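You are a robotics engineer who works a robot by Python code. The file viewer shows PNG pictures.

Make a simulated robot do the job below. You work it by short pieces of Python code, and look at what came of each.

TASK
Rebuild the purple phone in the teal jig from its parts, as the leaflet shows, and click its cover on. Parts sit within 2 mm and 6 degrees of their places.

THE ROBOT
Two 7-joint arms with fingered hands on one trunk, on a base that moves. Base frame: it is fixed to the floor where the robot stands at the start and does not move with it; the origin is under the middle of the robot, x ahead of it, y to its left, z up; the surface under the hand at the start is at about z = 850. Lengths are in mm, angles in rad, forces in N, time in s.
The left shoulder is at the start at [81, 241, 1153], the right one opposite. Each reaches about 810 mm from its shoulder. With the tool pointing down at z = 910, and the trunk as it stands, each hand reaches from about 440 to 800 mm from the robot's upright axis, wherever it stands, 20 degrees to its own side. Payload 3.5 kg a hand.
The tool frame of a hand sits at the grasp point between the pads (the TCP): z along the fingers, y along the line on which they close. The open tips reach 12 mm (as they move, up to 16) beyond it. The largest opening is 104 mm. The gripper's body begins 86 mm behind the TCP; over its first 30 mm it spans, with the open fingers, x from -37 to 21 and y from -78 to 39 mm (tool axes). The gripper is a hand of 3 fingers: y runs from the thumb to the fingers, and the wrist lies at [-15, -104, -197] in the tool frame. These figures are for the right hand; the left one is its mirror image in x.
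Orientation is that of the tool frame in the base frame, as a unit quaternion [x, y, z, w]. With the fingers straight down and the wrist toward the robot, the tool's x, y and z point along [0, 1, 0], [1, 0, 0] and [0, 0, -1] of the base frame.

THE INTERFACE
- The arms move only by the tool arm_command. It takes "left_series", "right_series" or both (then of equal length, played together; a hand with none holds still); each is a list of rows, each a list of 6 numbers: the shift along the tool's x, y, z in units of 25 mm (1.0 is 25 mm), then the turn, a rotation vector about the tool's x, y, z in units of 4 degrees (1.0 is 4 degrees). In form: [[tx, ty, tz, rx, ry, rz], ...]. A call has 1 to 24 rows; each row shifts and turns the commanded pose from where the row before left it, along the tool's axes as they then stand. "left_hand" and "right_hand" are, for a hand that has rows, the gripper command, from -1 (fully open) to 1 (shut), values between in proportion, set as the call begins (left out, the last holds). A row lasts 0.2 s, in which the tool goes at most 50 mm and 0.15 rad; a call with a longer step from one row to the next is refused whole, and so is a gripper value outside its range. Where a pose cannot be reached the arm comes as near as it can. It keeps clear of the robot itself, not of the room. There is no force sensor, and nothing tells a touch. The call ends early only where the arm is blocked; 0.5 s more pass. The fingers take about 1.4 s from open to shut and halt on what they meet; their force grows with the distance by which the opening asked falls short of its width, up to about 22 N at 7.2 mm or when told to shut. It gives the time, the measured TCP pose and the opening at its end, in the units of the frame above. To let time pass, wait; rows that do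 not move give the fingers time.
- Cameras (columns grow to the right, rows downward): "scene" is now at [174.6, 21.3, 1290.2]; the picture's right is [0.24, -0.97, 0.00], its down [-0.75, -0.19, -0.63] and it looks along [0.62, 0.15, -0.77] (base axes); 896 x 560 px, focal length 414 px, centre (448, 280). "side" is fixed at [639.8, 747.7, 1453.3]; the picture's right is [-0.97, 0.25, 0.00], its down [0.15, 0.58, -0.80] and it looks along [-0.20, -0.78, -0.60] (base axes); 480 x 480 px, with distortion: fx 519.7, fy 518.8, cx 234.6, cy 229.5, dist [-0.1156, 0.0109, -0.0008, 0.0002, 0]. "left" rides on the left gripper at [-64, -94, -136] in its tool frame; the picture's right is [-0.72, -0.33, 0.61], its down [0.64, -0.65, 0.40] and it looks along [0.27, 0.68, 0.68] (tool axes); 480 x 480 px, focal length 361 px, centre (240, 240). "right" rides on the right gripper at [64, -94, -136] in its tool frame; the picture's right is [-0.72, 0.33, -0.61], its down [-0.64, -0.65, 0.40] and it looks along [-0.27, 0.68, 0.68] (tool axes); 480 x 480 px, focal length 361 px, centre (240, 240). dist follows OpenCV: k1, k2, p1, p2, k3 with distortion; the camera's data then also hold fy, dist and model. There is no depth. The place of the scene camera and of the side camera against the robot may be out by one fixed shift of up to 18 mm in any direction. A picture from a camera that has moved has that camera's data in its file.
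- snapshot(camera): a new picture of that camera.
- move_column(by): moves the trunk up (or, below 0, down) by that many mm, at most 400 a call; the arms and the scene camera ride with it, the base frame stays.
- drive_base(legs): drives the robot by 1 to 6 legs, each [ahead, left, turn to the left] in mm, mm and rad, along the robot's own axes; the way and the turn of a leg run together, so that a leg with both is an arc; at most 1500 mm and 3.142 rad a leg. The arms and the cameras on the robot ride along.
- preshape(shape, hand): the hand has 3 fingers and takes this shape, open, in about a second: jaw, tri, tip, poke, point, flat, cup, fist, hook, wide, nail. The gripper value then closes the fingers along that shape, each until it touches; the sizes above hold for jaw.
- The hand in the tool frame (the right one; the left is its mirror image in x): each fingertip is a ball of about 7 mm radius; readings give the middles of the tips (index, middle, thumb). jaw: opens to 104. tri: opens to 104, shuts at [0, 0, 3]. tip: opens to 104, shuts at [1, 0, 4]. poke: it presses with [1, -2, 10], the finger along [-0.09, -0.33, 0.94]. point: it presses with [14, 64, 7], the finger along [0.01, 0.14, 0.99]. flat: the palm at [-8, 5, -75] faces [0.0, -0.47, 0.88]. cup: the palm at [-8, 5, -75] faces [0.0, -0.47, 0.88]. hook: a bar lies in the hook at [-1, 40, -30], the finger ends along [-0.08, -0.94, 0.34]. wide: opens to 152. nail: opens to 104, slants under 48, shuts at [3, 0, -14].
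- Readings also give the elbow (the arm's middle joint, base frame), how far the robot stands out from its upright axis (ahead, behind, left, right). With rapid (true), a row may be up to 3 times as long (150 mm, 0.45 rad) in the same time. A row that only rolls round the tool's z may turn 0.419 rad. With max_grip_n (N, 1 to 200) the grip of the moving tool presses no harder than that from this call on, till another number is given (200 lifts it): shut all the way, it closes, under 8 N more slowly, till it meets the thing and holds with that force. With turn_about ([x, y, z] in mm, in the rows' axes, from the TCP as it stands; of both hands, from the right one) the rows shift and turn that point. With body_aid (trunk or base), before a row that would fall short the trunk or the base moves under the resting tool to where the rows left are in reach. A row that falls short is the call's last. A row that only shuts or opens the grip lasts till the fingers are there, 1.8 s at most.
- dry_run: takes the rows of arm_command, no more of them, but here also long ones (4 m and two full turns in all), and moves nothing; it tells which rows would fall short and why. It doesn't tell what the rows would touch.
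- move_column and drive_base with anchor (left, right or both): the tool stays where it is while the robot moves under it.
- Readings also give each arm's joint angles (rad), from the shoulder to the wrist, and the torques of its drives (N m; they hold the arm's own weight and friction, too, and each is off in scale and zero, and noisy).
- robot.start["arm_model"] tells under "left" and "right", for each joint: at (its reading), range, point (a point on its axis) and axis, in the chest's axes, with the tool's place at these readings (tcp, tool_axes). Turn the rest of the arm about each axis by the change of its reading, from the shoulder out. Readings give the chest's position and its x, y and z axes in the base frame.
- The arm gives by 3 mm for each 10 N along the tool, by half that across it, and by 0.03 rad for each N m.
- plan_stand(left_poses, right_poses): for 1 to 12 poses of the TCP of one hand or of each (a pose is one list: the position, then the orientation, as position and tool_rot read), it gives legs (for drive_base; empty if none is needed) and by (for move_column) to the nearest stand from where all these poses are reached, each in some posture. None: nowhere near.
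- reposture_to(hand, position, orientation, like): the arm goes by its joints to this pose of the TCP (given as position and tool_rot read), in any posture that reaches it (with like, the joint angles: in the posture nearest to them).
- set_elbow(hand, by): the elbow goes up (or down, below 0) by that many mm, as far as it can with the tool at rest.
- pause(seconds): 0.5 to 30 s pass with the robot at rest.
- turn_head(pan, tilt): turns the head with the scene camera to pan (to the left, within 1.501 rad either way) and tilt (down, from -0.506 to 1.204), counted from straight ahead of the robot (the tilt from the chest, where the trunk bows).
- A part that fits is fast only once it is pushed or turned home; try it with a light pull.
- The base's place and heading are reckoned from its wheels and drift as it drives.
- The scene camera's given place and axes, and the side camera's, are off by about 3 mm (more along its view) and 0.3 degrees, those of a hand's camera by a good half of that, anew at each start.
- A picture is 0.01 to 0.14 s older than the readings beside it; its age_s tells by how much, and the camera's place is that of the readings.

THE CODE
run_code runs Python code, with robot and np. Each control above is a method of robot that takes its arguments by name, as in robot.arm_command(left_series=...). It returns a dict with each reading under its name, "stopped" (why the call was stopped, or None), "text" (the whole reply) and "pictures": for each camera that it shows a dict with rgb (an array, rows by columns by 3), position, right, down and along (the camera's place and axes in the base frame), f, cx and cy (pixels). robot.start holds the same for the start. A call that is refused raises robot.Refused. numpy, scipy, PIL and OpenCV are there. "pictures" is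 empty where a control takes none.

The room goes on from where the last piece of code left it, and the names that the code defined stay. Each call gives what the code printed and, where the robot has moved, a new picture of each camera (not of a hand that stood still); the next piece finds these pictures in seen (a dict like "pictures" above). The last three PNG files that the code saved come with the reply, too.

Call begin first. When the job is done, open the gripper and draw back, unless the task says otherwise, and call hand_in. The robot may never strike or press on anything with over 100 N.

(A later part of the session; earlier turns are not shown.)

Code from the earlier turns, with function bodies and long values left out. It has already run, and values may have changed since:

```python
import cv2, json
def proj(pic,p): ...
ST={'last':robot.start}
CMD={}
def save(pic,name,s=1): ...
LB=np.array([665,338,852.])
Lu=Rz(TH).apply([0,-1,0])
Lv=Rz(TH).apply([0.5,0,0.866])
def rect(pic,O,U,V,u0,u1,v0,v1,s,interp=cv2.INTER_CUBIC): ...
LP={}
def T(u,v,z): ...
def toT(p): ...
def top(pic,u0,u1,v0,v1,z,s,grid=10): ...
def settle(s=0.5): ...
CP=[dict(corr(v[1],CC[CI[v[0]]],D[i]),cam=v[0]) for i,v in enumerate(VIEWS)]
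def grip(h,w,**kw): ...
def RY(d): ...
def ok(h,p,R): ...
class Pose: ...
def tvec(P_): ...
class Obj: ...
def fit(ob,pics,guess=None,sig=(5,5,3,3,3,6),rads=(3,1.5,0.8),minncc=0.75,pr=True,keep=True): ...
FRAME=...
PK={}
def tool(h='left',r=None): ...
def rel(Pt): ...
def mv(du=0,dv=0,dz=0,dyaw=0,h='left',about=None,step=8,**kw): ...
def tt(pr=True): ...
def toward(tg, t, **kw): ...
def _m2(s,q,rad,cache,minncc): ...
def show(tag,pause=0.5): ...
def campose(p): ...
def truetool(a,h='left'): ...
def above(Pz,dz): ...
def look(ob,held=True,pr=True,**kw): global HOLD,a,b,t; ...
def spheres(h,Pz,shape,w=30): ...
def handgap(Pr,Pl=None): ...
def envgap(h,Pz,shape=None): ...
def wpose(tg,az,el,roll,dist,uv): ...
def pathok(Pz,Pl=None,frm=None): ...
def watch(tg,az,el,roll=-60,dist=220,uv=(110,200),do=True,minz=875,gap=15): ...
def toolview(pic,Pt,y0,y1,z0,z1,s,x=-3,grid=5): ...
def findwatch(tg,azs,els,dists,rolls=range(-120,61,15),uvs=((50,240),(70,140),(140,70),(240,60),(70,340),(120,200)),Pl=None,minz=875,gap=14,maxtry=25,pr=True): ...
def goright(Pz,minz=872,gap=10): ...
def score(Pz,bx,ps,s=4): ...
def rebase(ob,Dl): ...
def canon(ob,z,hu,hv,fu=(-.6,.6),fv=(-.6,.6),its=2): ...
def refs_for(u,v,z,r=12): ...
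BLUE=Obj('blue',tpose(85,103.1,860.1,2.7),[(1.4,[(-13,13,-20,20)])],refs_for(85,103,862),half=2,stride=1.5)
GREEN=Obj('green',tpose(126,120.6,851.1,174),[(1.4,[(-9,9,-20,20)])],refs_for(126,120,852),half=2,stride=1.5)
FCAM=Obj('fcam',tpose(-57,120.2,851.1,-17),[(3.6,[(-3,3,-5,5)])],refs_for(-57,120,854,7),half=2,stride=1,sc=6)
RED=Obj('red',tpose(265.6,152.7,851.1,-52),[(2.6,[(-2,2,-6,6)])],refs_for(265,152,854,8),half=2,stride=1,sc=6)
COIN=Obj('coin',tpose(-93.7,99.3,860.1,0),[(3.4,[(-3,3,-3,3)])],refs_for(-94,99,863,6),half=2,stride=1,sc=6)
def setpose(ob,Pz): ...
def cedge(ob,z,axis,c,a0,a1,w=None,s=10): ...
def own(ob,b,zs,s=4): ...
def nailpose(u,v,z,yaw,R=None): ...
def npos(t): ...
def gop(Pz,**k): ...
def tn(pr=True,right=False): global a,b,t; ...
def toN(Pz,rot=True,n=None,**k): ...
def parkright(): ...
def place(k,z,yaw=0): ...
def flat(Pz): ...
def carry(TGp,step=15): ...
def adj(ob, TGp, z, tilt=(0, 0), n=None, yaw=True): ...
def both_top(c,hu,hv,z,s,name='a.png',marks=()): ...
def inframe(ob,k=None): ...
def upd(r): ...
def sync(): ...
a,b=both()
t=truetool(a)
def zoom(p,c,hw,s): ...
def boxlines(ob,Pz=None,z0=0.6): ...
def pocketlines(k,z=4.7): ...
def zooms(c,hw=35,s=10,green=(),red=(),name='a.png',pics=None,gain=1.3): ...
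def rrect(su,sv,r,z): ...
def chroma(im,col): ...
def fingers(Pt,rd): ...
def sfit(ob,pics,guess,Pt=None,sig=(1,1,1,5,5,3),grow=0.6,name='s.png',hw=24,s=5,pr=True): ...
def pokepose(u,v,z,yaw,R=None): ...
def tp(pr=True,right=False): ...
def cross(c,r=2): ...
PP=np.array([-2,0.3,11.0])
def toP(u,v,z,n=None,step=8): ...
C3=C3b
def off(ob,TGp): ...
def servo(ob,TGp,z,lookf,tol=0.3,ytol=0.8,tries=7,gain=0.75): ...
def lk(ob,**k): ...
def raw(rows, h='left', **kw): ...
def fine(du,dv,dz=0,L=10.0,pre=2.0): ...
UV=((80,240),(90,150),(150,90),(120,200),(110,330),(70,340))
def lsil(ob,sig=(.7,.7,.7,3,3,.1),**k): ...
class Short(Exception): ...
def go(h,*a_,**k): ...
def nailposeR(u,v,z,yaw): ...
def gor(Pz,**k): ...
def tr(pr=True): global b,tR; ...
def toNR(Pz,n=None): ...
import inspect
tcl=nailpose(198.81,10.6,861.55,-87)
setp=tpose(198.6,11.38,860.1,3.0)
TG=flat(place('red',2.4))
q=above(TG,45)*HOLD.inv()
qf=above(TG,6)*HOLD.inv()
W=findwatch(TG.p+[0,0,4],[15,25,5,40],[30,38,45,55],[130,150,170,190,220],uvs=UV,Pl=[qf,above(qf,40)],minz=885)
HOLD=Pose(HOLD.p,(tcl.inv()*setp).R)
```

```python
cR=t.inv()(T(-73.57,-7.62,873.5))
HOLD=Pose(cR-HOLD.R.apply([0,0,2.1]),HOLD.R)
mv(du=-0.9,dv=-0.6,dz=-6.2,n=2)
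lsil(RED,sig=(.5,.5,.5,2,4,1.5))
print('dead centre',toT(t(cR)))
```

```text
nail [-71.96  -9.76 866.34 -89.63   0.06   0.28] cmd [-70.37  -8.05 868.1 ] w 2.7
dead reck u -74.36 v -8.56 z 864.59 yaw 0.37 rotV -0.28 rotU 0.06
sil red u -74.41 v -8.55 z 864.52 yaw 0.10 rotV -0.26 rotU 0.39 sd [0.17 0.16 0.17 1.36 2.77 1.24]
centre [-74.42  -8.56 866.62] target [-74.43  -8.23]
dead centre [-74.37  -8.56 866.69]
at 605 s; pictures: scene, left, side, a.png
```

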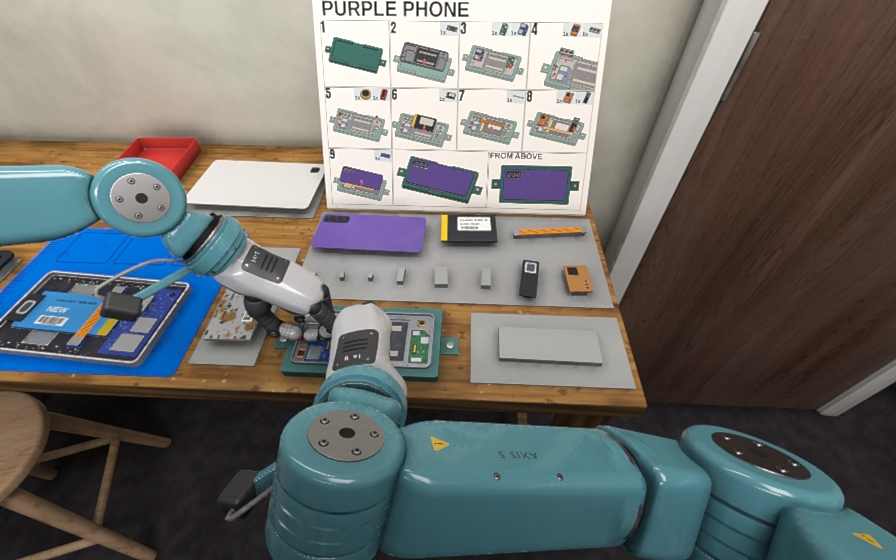

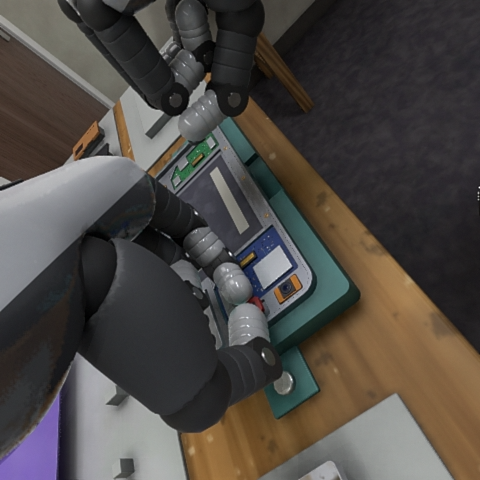

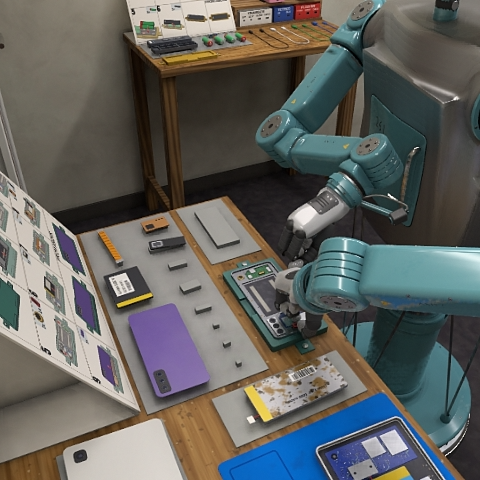

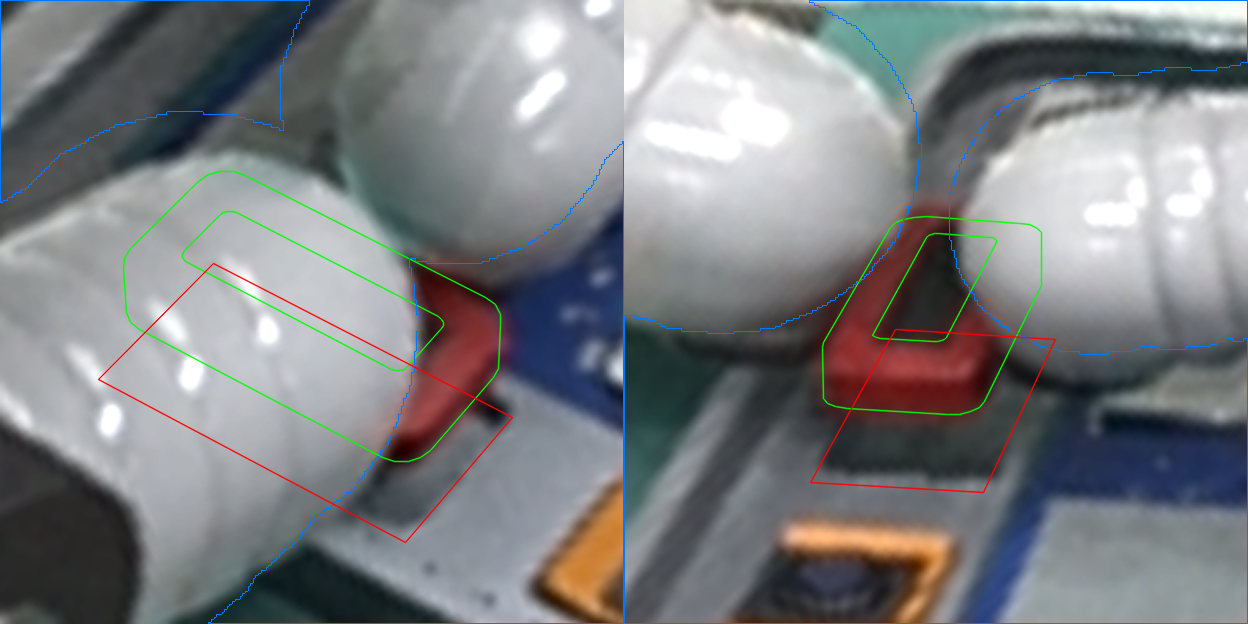

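```python
fine(0,0.45,0)
tn();print('dead centre',toT(t(cR)))
```

```text
nail [-72.03  -9.42 866.85 -89.72   0.3    0.16] cmd [-70.37  -7.6  868.09] w 2.7
dead centre [-74.44  -8.22 867.21]
at 607 s; pictures: scene, side
```

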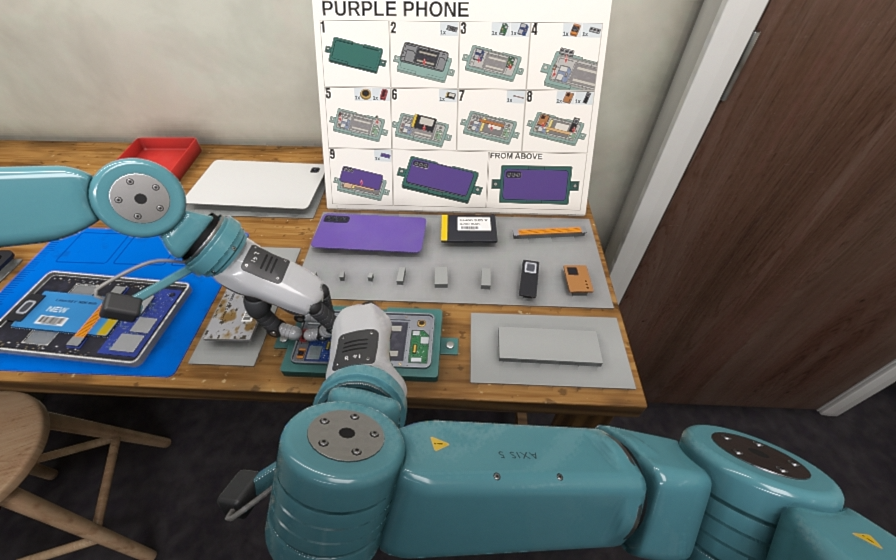

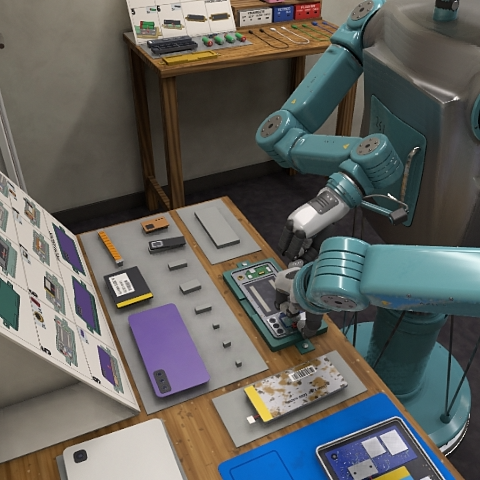

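```python
raw([[0,0,1.04,0,0,0]])
lsil(RED,sig=(.5,.5,.5,2,4,1.5))
print('dead centre',toT(t(cR)))
```

```text
nail [-72.03  -9.37 865.8  -89.73   0.29   0.18] cmd [-70.37  -7.6  867.05] w 2.7
dead reck u -74.43 v -8.16 z 864.05 yaw 0.27 rotV -0.18 rotU 0.29
sil red u -74.42 v -8.12 z 863.86 yaw 0.10 rotV 0.21 rotU 0.77 sd [0.17 0.17 0.17 1.34 2.73 1.24]
centre [-74.41  -8.15 865.96] target [-74.43  -8.23]
dead centre [-74.44  -8.17 866.15]
at 608 s; pictures: scene, side, a.png
```

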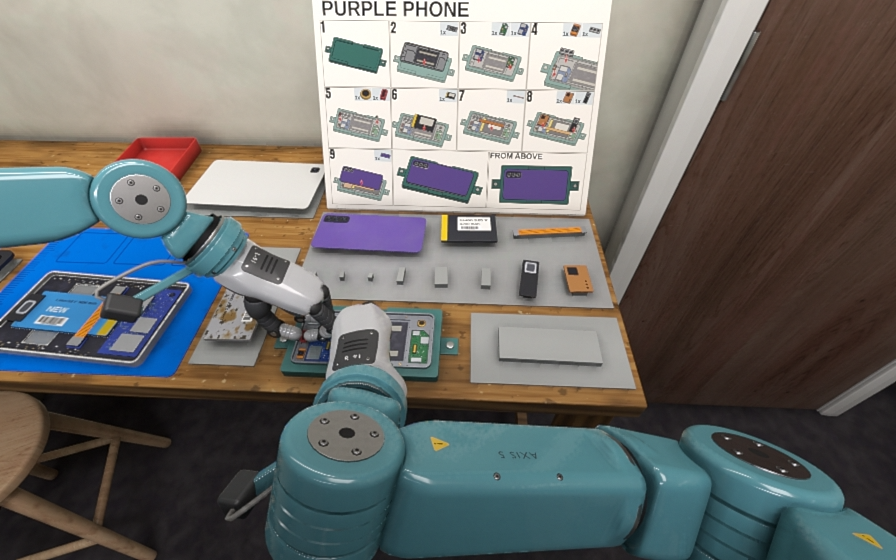

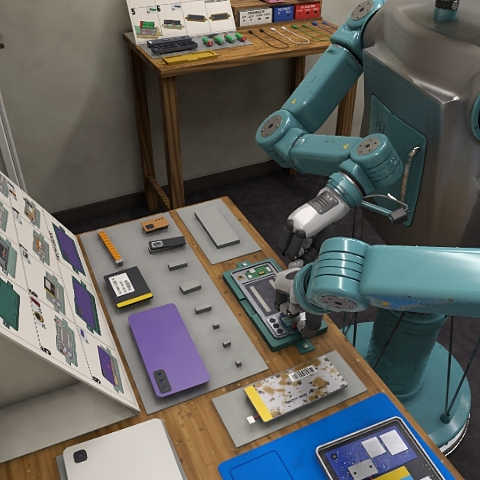

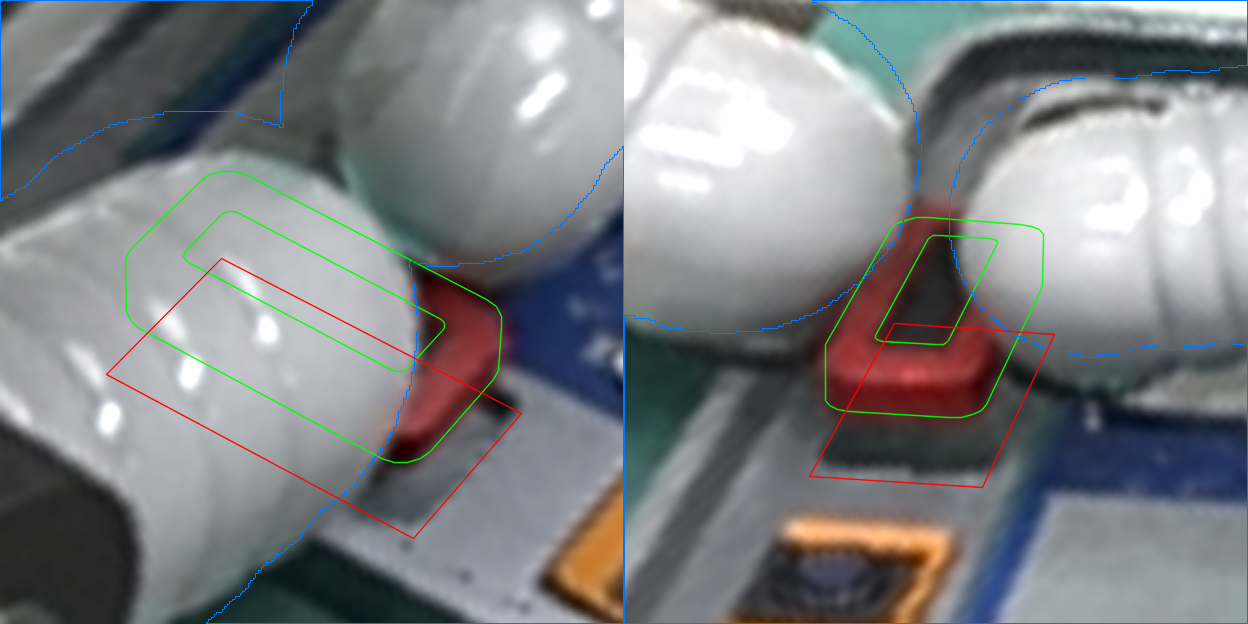

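```python
f=fit(FRAME,[a,b],keep=False);print(FRAME.pose)
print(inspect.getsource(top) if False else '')
print(len(CP), [ (i,p.get('cam')) for i,p in enumerate(CP)])
def prof(p,u0,u1,v0,v1,z,axis):
    us=np.arange(u0,u1,0.1);vs=np.arange(v0,v1,0.1)
    U,V=np.meshgrid(us,vs);X=np.array([T(u,v,z) for u,v in zip(U.ravel(),V.ravel())])
    q=proj(p,X).astype(np.float32).reshape(U.shape+(2,))
    im=cv2.remap(p['rgb'].astype(np.float32),q[...,0],q[...,1],cv2.INTER_CUBIC).mean(2)
    return (vs,im.mean(1)) if axis=='v' else (us,im.mean(0))
for p in (a,b):
    x,y=prof(p,-76,-72,-20,-13,860.5,'v')
    g=np.gradient(y);i=np.argmin(g);print(x[i],np.round(y[::5]))
print('nominal near edge',TG.p, tvec(TG)[1]-16.61/2)
```

```text
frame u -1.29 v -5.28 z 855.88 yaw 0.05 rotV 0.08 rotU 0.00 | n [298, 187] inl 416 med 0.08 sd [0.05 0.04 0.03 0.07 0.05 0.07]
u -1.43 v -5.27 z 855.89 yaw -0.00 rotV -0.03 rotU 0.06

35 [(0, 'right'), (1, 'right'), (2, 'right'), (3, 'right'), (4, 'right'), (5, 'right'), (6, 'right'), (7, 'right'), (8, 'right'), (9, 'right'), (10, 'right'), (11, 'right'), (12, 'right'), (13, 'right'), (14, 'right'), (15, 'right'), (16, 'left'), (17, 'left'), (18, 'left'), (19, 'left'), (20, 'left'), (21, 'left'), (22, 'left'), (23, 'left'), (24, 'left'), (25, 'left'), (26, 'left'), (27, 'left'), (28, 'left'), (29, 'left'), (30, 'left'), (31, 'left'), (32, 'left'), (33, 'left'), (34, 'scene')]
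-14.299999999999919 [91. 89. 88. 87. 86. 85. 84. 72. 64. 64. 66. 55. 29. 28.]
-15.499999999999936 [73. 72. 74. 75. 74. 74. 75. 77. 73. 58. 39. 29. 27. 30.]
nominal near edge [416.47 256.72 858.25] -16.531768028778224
at 608 s; pictures: none, as the robot has not moved
```

```python
r=grip('left',11);print(r['left_grip_width'])
settle(0.5)
raw([[0,0,-8,0,0,0],[0,0,-8,0,0,0],[0,0,-12,0,0,0]])
tn(right=True)
f=fit(RED,[a,b],guess=TG);inframe(RED,'red')
zooms(TG.p+[0,0,2],hw=30,s=8,green=boxlines(RED),red=pocketlines('red'))
```

```text
12.0
nail [-72.29  -9.51 893.35 -89.78   0.23   0.21] cmd [-70.37  -7.66 895.05] w 12.1
red u -74.06 v -8.13 z 858.22 yaw -1.12 rotV 0.18 rotU 0.16 | n [61, 65] inl 125 med 0.06 sd [0.13 0.14 0.07 0.65 1.89 0.79]
red in frame [-72.62  -2.86   2.37] ypr [-1.12  0.21  0.1 ] off [0.37 0.09]
at 612 s; pictures: scene, left, side, a.png
```

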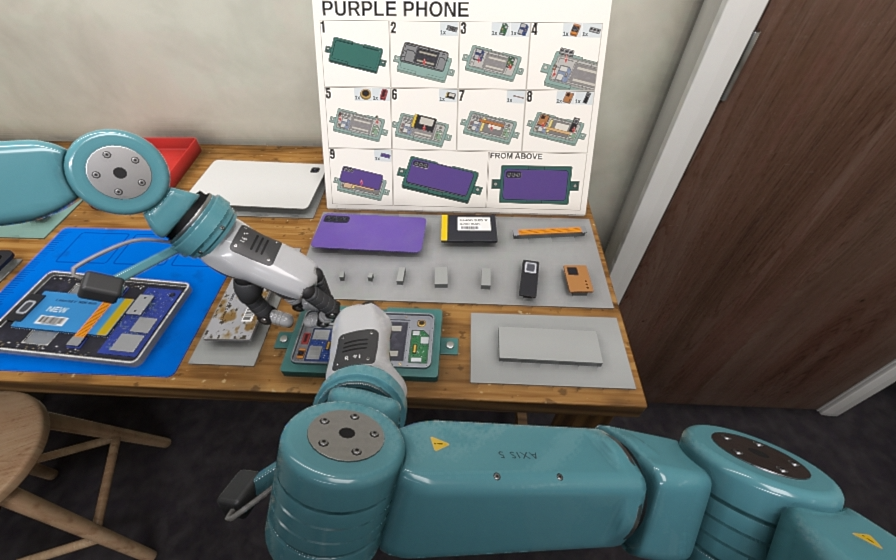

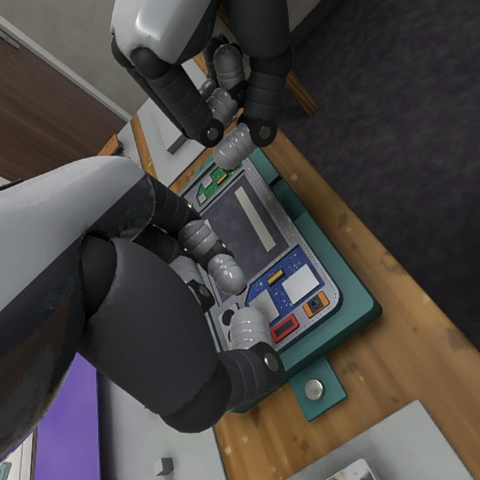

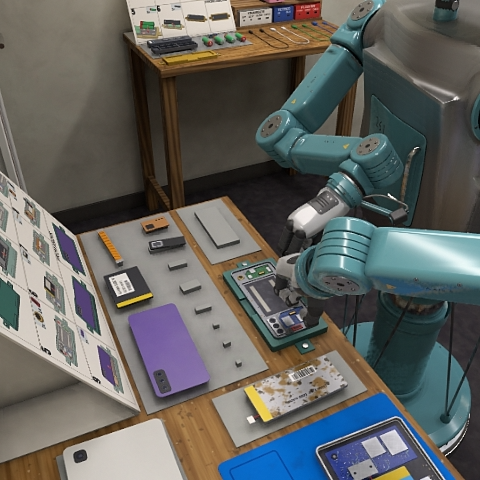

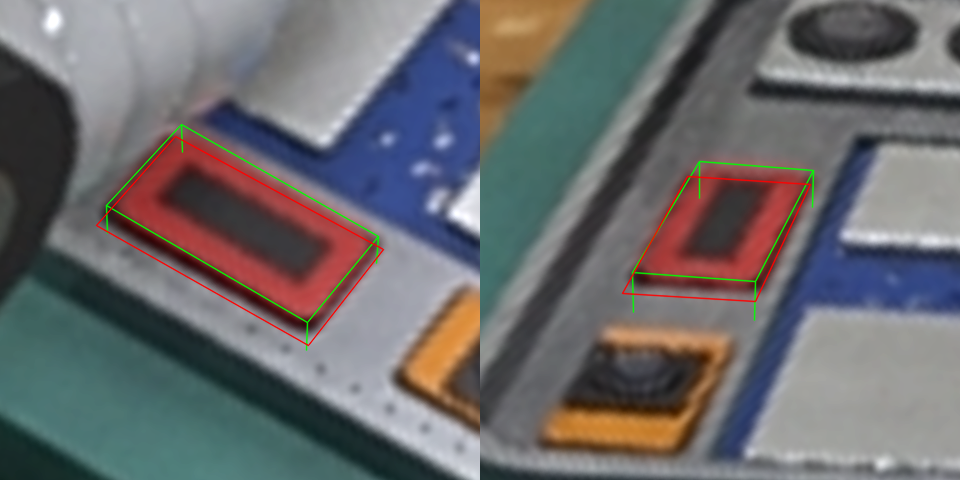

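```python
print(type(LP), LP.keys() if hasattr(LP,'keys') else len(LP))
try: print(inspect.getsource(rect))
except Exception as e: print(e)
print(type(LP[6]), LP[6].keys() if hasattr(LP[6],'keys') else np.shape(LP[6]))
print(LB,Lu,Lv)
```

```text
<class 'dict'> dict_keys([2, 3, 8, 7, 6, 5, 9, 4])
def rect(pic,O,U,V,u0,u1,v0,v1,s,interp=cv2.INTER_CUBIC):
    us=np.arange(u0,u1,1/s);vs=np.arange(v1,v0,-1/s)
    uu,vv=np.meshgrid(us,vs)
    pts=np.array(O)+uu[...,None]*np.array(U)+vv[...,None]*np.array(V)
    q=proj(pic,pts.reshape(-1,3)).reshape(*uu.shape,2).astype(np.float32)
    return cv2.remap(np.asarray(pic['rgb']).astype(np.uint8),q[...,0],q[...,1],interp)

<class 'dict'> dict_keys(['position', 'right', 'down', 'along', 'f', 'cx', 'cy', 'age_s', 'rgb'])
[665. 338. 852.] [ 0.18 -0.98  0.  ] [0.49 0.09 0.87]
at 612 s; pictures: none, as the robot has not moved
```

```python
def lview(k,hw=55,hv=45,s=6):
    p=LP[k];d=np.array(p['along']);o=np.array(p['position'])
    # use the ray through the upper-left part of the image
    out=[]
    n=np.cross(Lu,Lv)
    ray=d+np.array(p['right'])*(200-240)/p['f']+np.array(p['down'])*(130-240)/p['f']
    X=o+ray*((LB-o)@n)/(ray@n);cu,cv=(X-LB)@Lu,(X-LB)@Lv
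    return rect(p,LB,Lu,Lv,cu-hw,cu+hw,cv-hv,cv+hv,s)[:2*hv*s,:2*hw*s]
save(np.vstack([np.hstack([lview(6,70,55,5),lview(7,70,55,5)]),np.hstack([lview(8,70,55,5),lview(9,70,55,5)])]),'a.png')
```

```text
at 612 s; pictures: a.png
```

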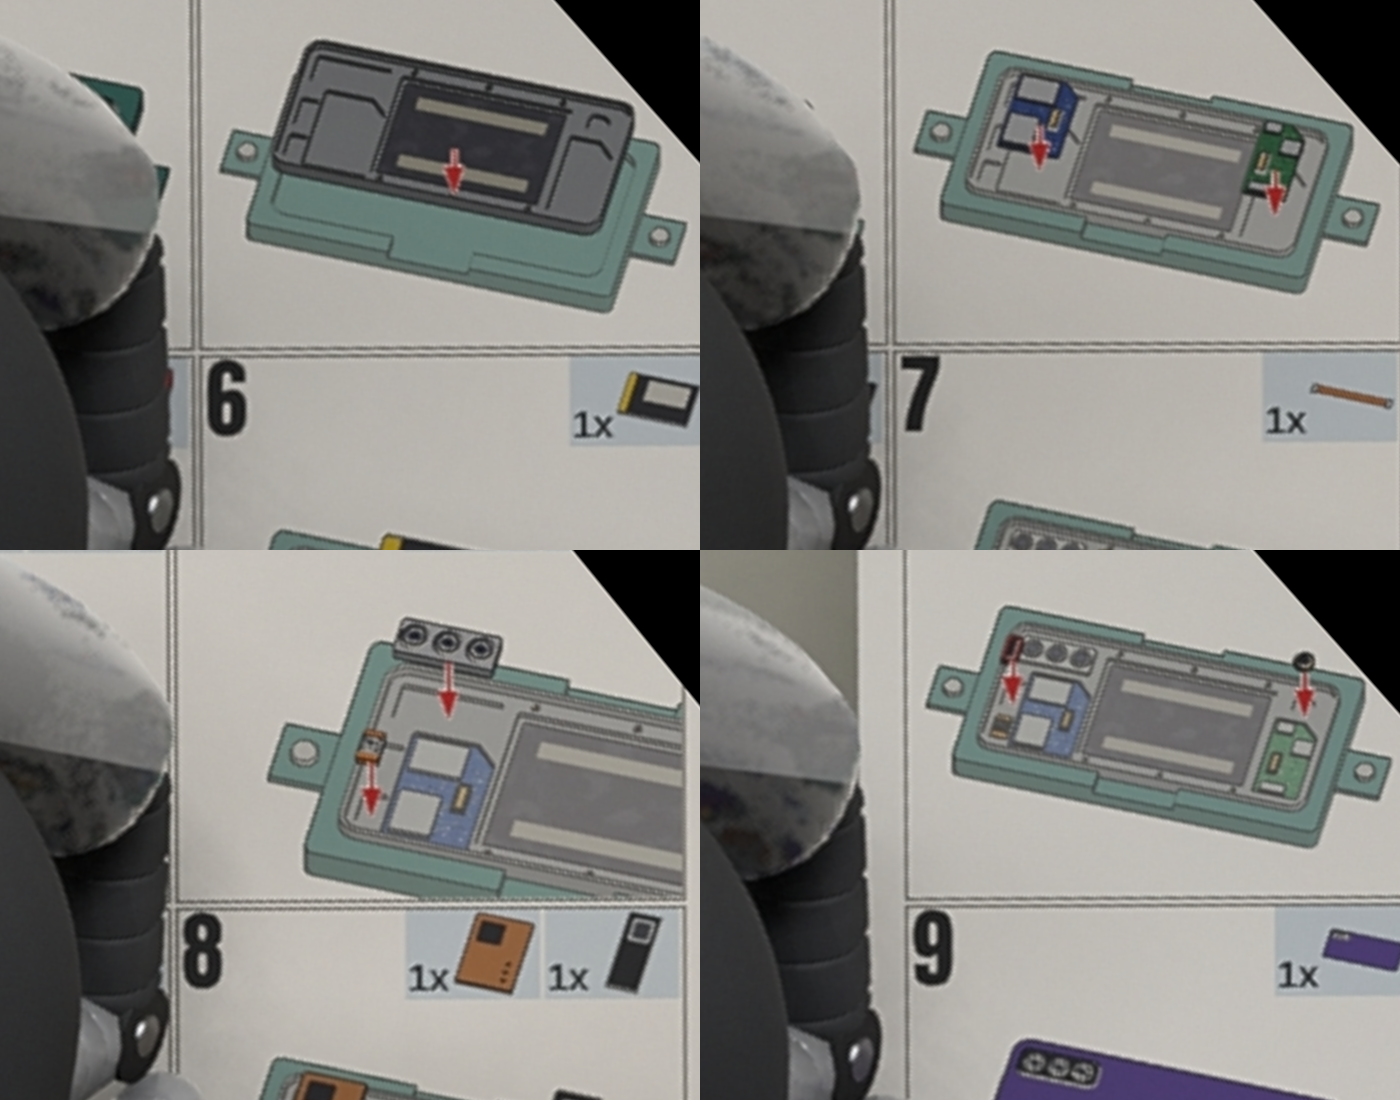

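```python
def lview(k,hw=55,hv=45,s=6,du=15,dv=-72):
    p=LP[k];d=np.array(p['along']);o=np.array(p['position'])
    n=np.cross(Lu,Lv)
    ray=d+np.array(p['right'])*(200-240)/p['f']+np.array(p['down'])*(130-240)/p['f']
    X=o+ray*((LB-o)@n)/(ray@n);cu,cv=(X-LB)@Lu+du,(X-LB)@Lv+dv
    return rect(p,LB,Lu,Lv,cu-hw,cu+hw,cv-hv,cv+hv,s)[:2*hv*s,:2*hw*s]
save(np.vstack([np.hstack([lview(6,55,40,7),lview(7,55,40,7)]),np.hstack([lview(8,55,40,7),lview(9,55,40,7)])]),'a.png')
```

```text
at 612 s; pictures: a.png
```

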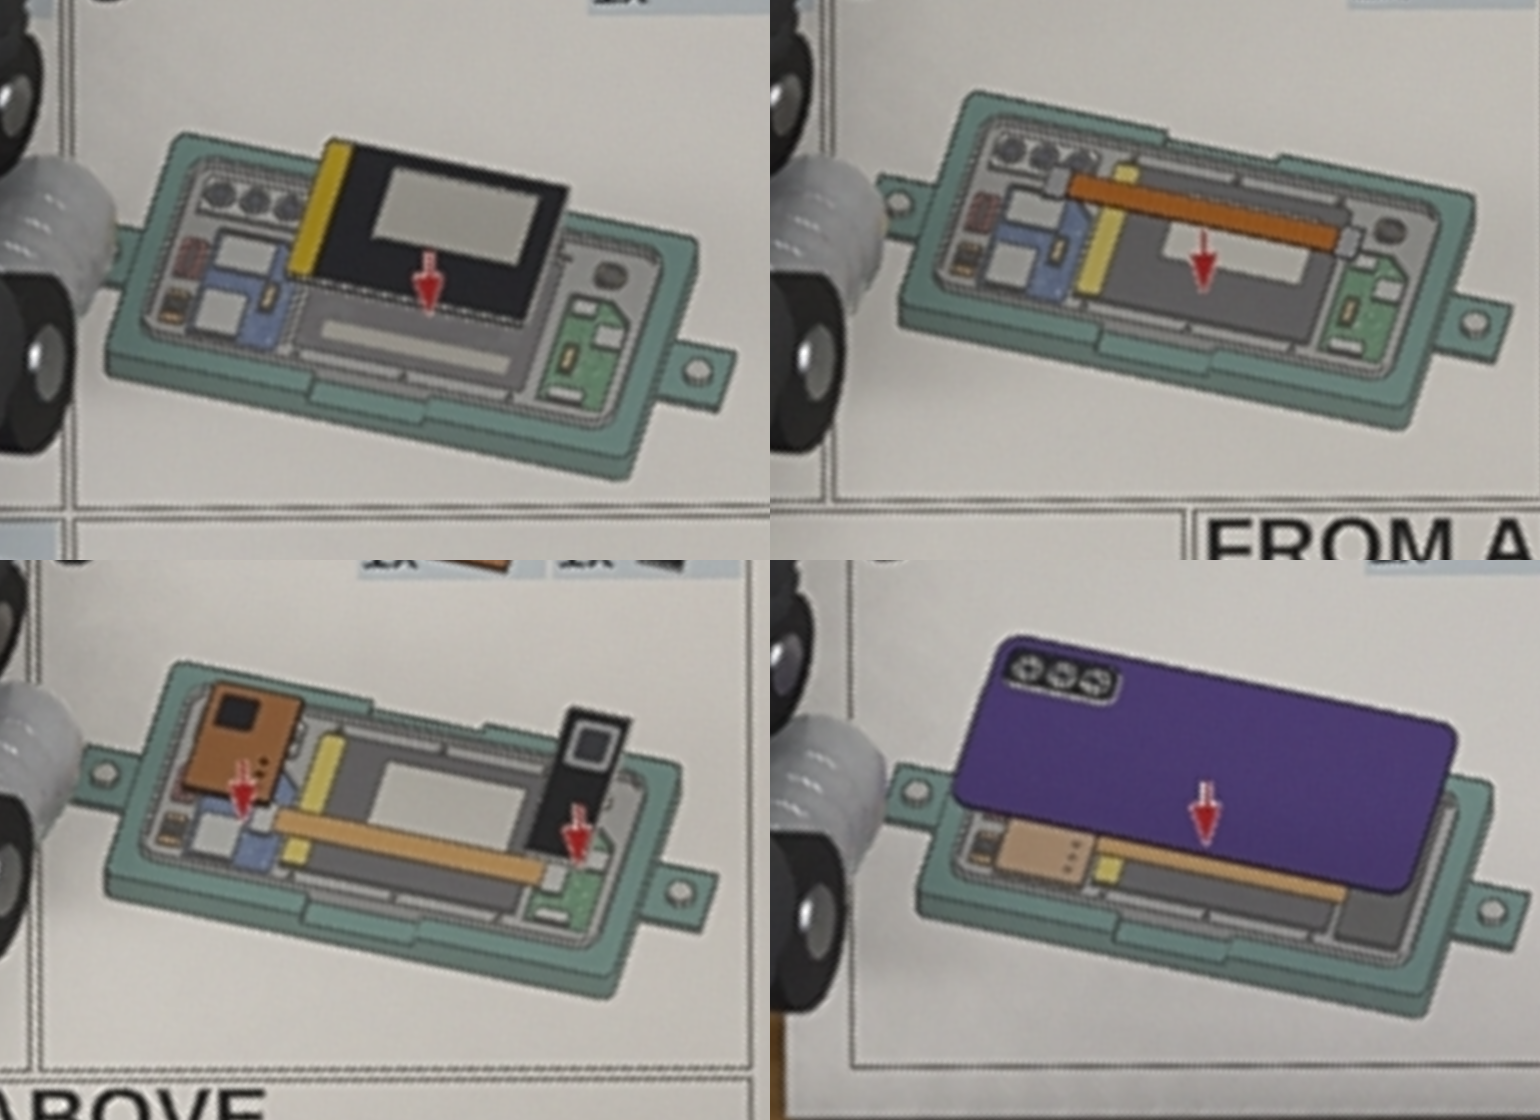

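```python
mv(dz=30,step=15)
print(parkright())
upd(robot.preshape(shape='poke',hand='left'))
print(ST['last']['left_fingertips'],ST['last']['left_grip_width'])
obs=[(k,v) for k,v in globals().items() if isinstance(v,Obj)]
for k,v in obs: print(k,v.name,v.pose,getattr(v,'size',None))
print(PK)
```

```text
True
[[-2.1, 3.6, 3.5], [9.6, -3.9, -40.4], [-11.9, 1.8, -37.6]] 0.0
LEAF leaf u -109.51 v 249.74 z 852.66 yaw -0.07 rotV 0.00 rotU 59.97 None
WORLD world u 0.00 v 0.00 z 0.00 yaw 0.00 rotV 0.00 rotU 0.00 None
FRAME frame u -1.43 v -5.27 z 855.89 yaw -0.00 rotV -0.03 rotU 0.06 None
C3 cam u -59.70 v 19.91 z 858.41 yaw 90.14 rotV -2.11 rotU 0.84 (14.9, 35.9, 4.6)
BLUE blue u -53.09 v -15.83 z 858.46 yaw -0.17 rotV 0.62 rotU 0.20 (np.float64(31.163603625106923), np.float64(46.30116373689677), 1.4)
GREEN green u 64.68 v -12.58 z 858.10 yaw 0.40 rotV 0.93 rotU 0.28 (np.float64(22.18229234278845), np.float64(45.393210745677806), 1.4)
FCAM fcam u -74.48 v -29.58 z 858.44 yaw -1.99 rotV 1.50 rotU 3.81 (7.8, 12.8, 3.6)
RED red u -74.06 v -8.13 z 858.22 yaw -1.12 rotV 0.18 rotU 0.16 (7.9, 15.9, 3.7)
COIN coin u 65.19 v 20.18 z 858.10 yaw 0.04 rotV -1.46 rotU 1.16 (9.9, 9.9, 3.6)
SHIELD shield u 272.88 v 103.00 z 860.10 yaw 2.04 rotV 0.00 rotU 0.00 (np.float64(31.677225155879057), np.float64(47.816298892130575), 3.6)
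SPK spk u 206.41 v 100.78 z 860.10 yaw -9.47 rotV 0.00 rotU 0.00 (np.float64(23.298049912802234), np.float64(66.31073684183727), 3.6)
FLEX flex u 245.96 v 199.54 z 860.10 yaw 5.94 rotV 0.00 rotU 0.00 (np.float64(112.60416566188701), np.float64(11.19119916672327), 2.2)
BATT batt u 122.20 v 199.04 z 860.10 yaw 0.85 rotV 0.00 rotU 0.00 (np.float64(84.05200038815444), np.float64(60.80086955367557), 4.8)
COVER cover u -27.83 v 184.43 z 860.10 yaw -1.87 rotV 0.00 rotU 0.00 (np.float64(165.30899596523608), np.float64(77.53965730789369), 3.7)
C3b cam u -59.70 v 19.91 z 858.41 yaw 90.14 rotV -2.11 rotU 0.84 (14.9, 35.9, 4.6)
{'cam': (-57.94, 24.634999999999998, 36.64000000000001, 15.59), 'blue': (-51.41, -10.510000000000002, 31.619999999999997, 46.74), 'red': (-72.99000000000001, -2.955, 8.540000000000006, 16.61), 'fcam': (-73.035, -24.01, 8.61, 13.5), 'batt': (8.870000000000001, 0.025000000000000355, 84.96000000000001, 60.69), 'green': (66.15, -8.18, 22.64, 46.76), 'coin': (66.18, 25.47, 10.500000000000007, 10.260000000000002)}
at 616 s; pictures: scene, right, left, side
```

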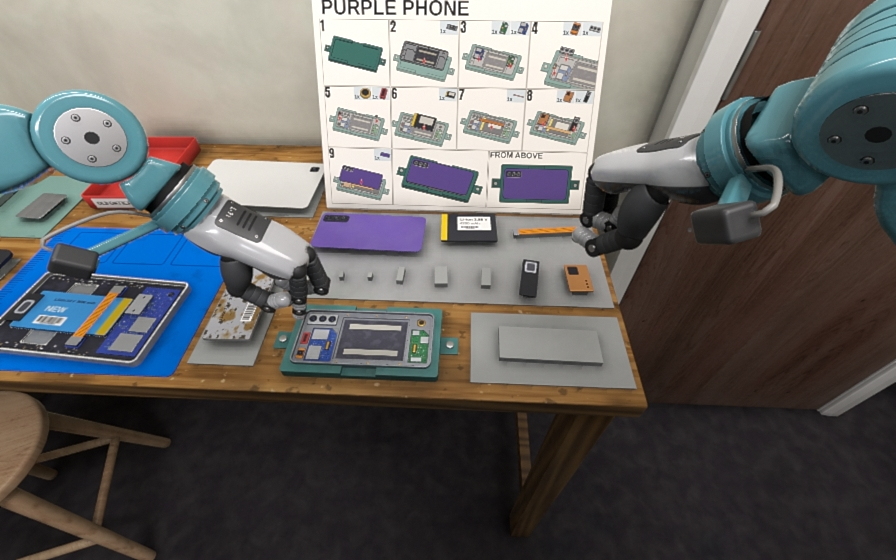

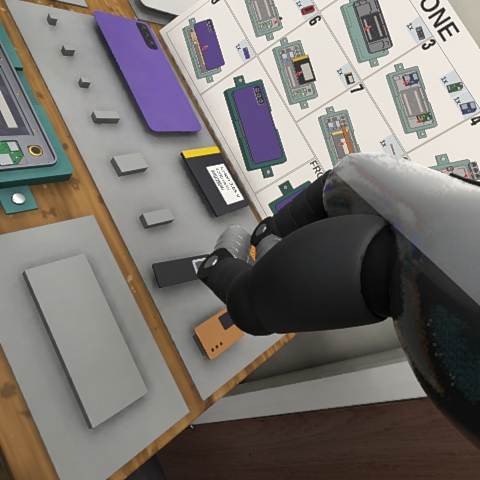

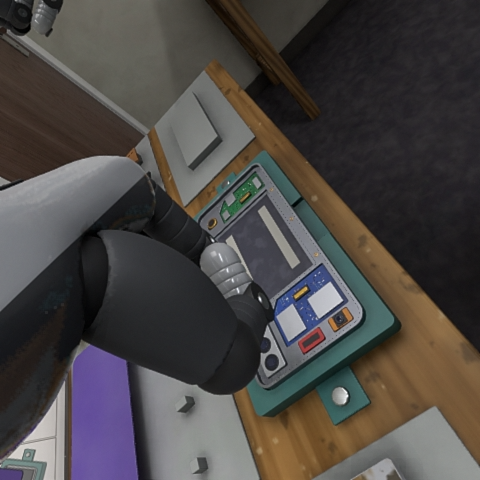

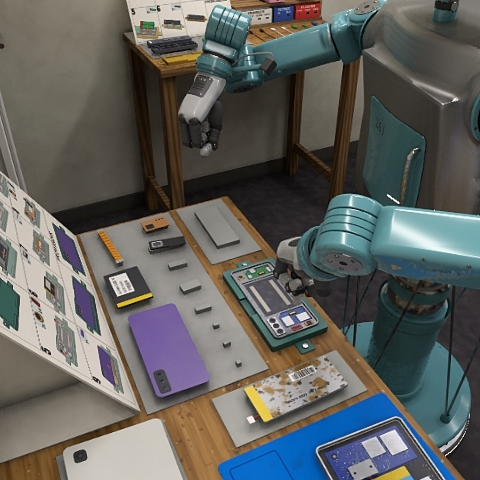

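```python
settle(0.5);print(ST['last']['left_fingertips'])
def tipc(): return np.array(ST['last']['left_fingertips'][0])
def tipz():
    return toT(t(tipc()))-[0,0,7]
def press(u,v,ztop,depth=2.5,yaw=-70,hover=18,pr=True,after=None):
    R=RY(yaw);c=tipc()
    q=Pose(T(u,v,ztop+7+hover)-R.apply(c),R)
    assert ok('left',q.p,q.R)=='ok'
    cur=Pose(*CMD['left'])
    if toT(cur(c))[2]<ztop+7+hover-3: mv(dz=ztop+7+hover-toT(cur(c))[2],step=15)
    gop(q);tn(False)
    d=T(u,v,ztop+4)-T(*tipz());go('left',CMD['left'][0]+d,quiet=True,step=10);tn(False)
    z0=tipz();d=T(u,v,ztop+1)-T(*z0);go('left',CMD['left'][0]+d,quiet=True,n=1)
    raw([[0,0,(1+depth)/2,0,0,0]]*2);tn(False)
    z1=tipz()
    if pr:print('pressed at',z1,'aimed z',ztop-depth,'tip',tipc())
    if after:after()
    raw([[0,0,-6,0,0,0],[0,0,-(hover+depth-6),0,0,0]])
    return z1
z=press(65.5,-13.5,858.1+1.6,depth=2.5,after=lambda:zooms(T(65,-13,862),hw=50,s=6,pics=[a]))
```

```text
[[-1.9, 1.7, 2.4], [9.1, -4.0, -47.2], [-7.4, -1.6, -41.1]]
pressed at [ 65.13 -14.31 864.37] aimed z 857.2 tip [-2.6 -2.3  1.8]
at 622 s; pictures: scene, left, side, a.png
```

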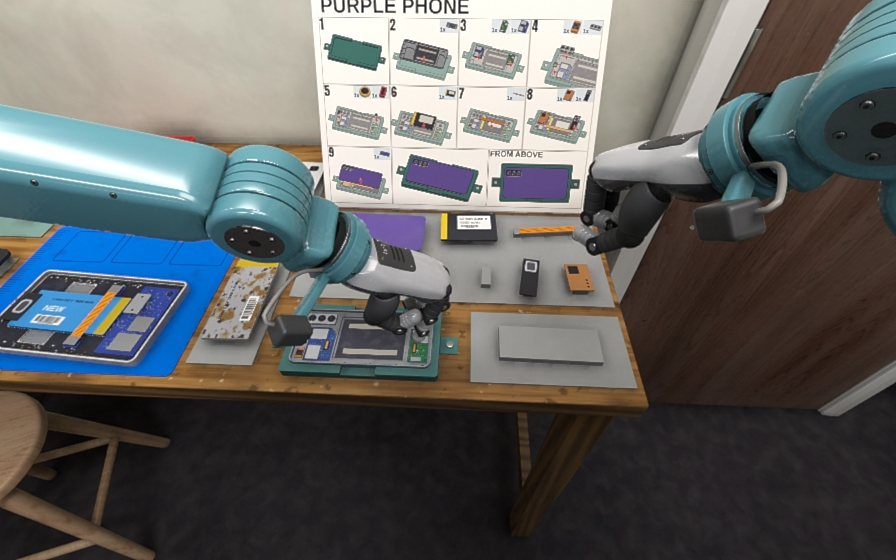

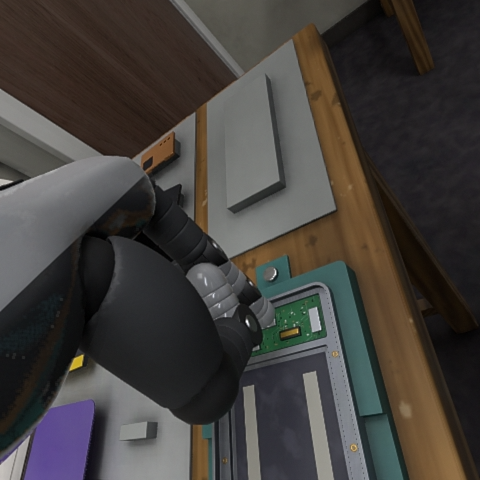

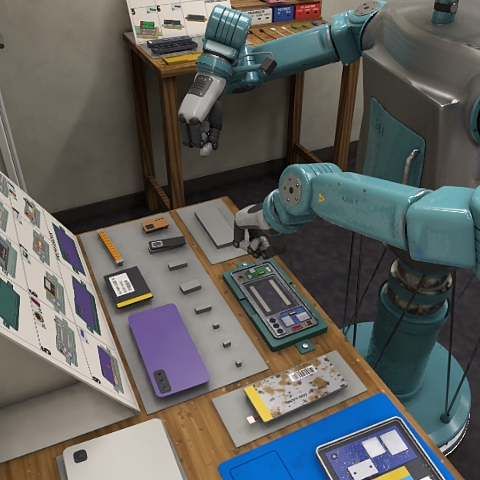

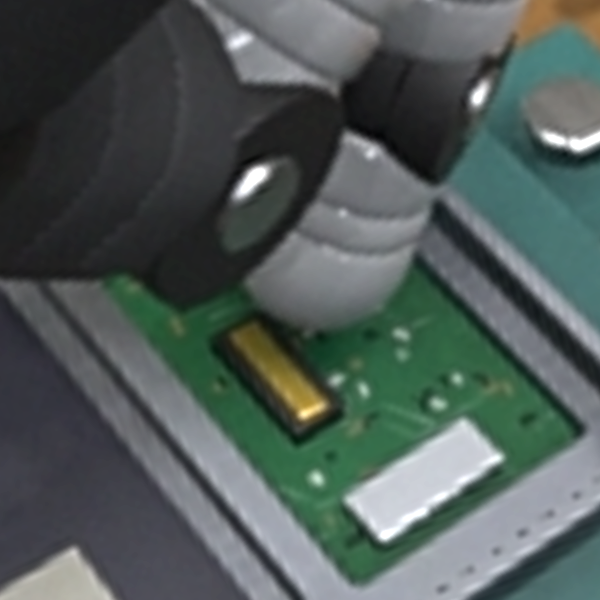

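```python
tp()
toP(66,-13.5,864);tp()
for i in range(7):
    raw([[0,0,1.04,0,0,0]]);tn(False)
    print(i,'true',toT(t(PP)),'cmd z %.2f'%toT(Pose(*CMD['left'])(PP))[2],'tip',tipc(),'tq',np.round(ST['last']['left_joint torques'],1))
zooms(T(65,-13,862),hw=50,s=6,pics=[a])
raw([[0,0,-6,0,0,0],[0,0,-12,0,0,0]])
```

```text
poke [ 65.5  -13.43 875.46] [-69.66  -0.33   0.04] cmd [ 66.9  -11.49 876.01] [-1.6, 1.0, 2.3]
poke [ 65.79 -14.56 864.4 ] [-69.72  -0.29   0.14] cmd [ 67.4  -11.56 864.55] [-1.6, 1.0, 2.3]
0 true [ 65.58 -13.91 863.38] cmd z 863.51 tip [-2.7  0.8  3. ] tq [10.2 -1.1  5.8  1.8 -0.   0.5  0.2]
1 true [ 65.63 -13.86 862.45] cmd z 862.47 tip [-1.9 -0.3  2.6] tq [ 9.9 -2.   5.7  1.7 -0.   0.4  0.2]
2 true [ 65.82 -13.94 862.79] cmd z 861.43 tip [-2.2  1.   3.2] tq [ 8.9 -1.9  4.8  1.5 -0.   0.4  0.2]
3 true [ 66.   -14.16 862.17] cmd z 860.39 tip [-1.7  0.1  2.4] tq [ 8.7 -1.9  4.6  1.5 -0.1  0.2  0.2]
4 true [ 66.25 -14.   862.27] cmd z 859.35 tip [-1.7  0.1  2.4] tq [ 8.4 -1.7  3.7  1.8  0.   0.2  0.1]
5 true [ 66.42 -13.98 862.18] cmd z 858.31 tip [-1.7  0.1  2.4] tq [ 7.7 -2.3  3.3  1.4 -0.   0.1  0.1]
6 true [ 66.12 -14.11 862.13] cmd z 857.27 tip [-1.7  0.1  2.4] tq [ 6.7 -2.   1.8  1.4 -0.  -0.3  0.1]
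at 632 s; pictures: scene, side, a.png
```

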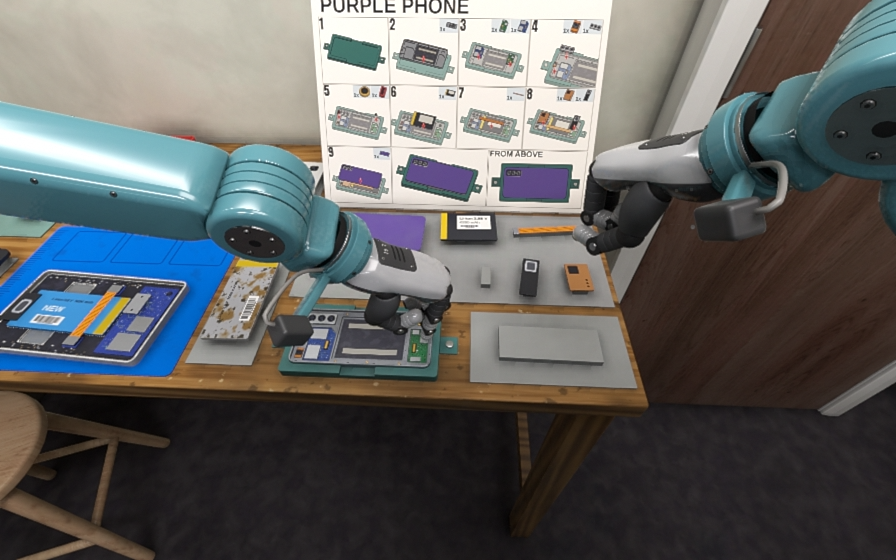

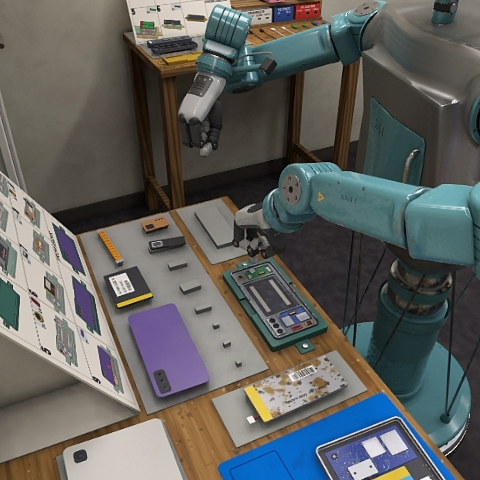

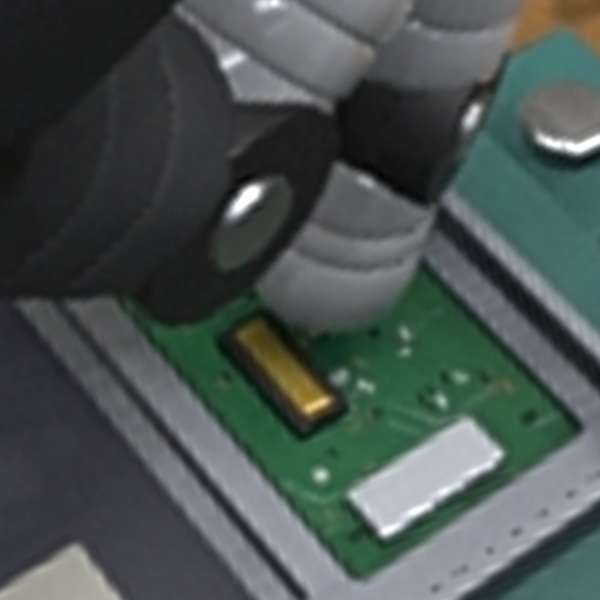

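```python
def press(u,v,ztop,depth=3.5,yaw=-70,hover=16,pr=True,after=None):
    q=pokepose(u,v,ztop+hover,yaw)
    assert ok('left',q.p,q.R)=='ok'
    zc=toT(Pose(*CMD['left'])(PP))[2]
    if zc<ztop+hover-3: mv(dz=ztop+hover-zc,step=15)
    gop(q);tn(False)
    toP(u,v,ztop+3.5);tn(False);tq0=np.array(ST['last']['left_joint torques'])
    toP(u,v,ztop+1,n=1)
    n=int(np.ceil((1+depth)/2.1))
    raw([[0,0,(1+depth)/n,0,0,0]]*n);tn(False)
    z1=toT(t(PP))
    if pr:print('pressed at',z1,'top',ztop,'cmd z %.1f'%toT(Pose(*CMD['left'])(PP))[2],'dtq',np.round(np.array(ST['last']['left_joint torques'])-tq0,1)[:3])
    if after:after()
    raw([[0,0,-6,0,0,0],[0,0,-(hover+depth-6),0,0,0]])
    return z1
press(-53.1,-15.8,862.2)
press(-74.3,-29.4,862.6)
press(-59.5,19.6,863.2)
press(65.0,20.2,862.2)
press(-74.1,-8.2,862.2)
mv(dz=25,step=15)
tn(right=True)
for ob,k in((BLUE,'blue'),(GREEN,'green'),(FCAM,'fcam'),(C3,'cam'),(COIN,'coin'),(RED,'red')):
    f=fit(ob,[a,b],keep=False,sig=(1,1,1,2,2,2))
```

```text
pressed at [-51.17 -15.04 861.81] top 862.2 cmd z 859.8 dtq [-2.   0.1 -2.5]
pressed at [-72.44 -29.07 863.11] top 862.6 cmd z 860.5 dtq [-2.6  0.1 -2.8]
pressed at [-58.76  20.41 863.97] top 863.2 cmd z 861.1 dtq [-3.9 -0.2 -3.7]
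pressed at [ 66.3   20.25 861.83] top 862.2 cmd z 859.5 dtq [-2.   0.1 -2.7]
pressed at [-72.88  -7.48 861.23] top 862.2 cmd z 859.8 dtq [-2.1  0.2 -2.2]
nail [-73.33  -7.99 919.71 -69.66  -0.07   0.19] cmd [-71.36  -6.03 921.26] w 0.0
blue u -52.78 v -15.51 z 858.59 yaw 0.02 rotV 0.77 rotU 0.47 | n [231, 0] inl 231 med 0.06 sd [0.25 0.23 0.49 0.47 0.44 0.25]
green u 64.76 v -12.63 z 858.50 yaw -0.60 rotV -0.04 rotU -0.24 | n [173, 43] inl 192 med 0.14 sd [0.15 0.08 0.14 0.41 0.56 0.47]
fcam u -74.21 v -29.27 z 858.56 yaw -1.59 rotV 1.43 rotU 3.32 | n [33, 0] inl 33 med 0.05 sd [0.38 0.31 0.89 1.79 1.95 1.66]
cam u -59.55 v 20.05 z 858.58 yaw 90.03 rotV -1.88 rotU 0.53 | n [18, 0] inl 17 med 0.07 sd [0.54 0.4  0.81 1.58 1.82 1.38]
coin u 65.00 v 20.28 z 858.30 yaw -0.13 rotV -1.96 rotU 1.18 | n [44, 48] inl 82 med 0.10 sd [0.13 0.14 0.09 1.6  1.45 1.8 ]
red u -74.63 v -7.69 z 858.35 yaw -0.52 rotV 0.12 rotU 0.67 | n [65, 0] inl 65 med 0.08 sd [0.31 0.44 0.84 1.55 1.89 1.05]
at 663 s; pictures: scene, left, side
```

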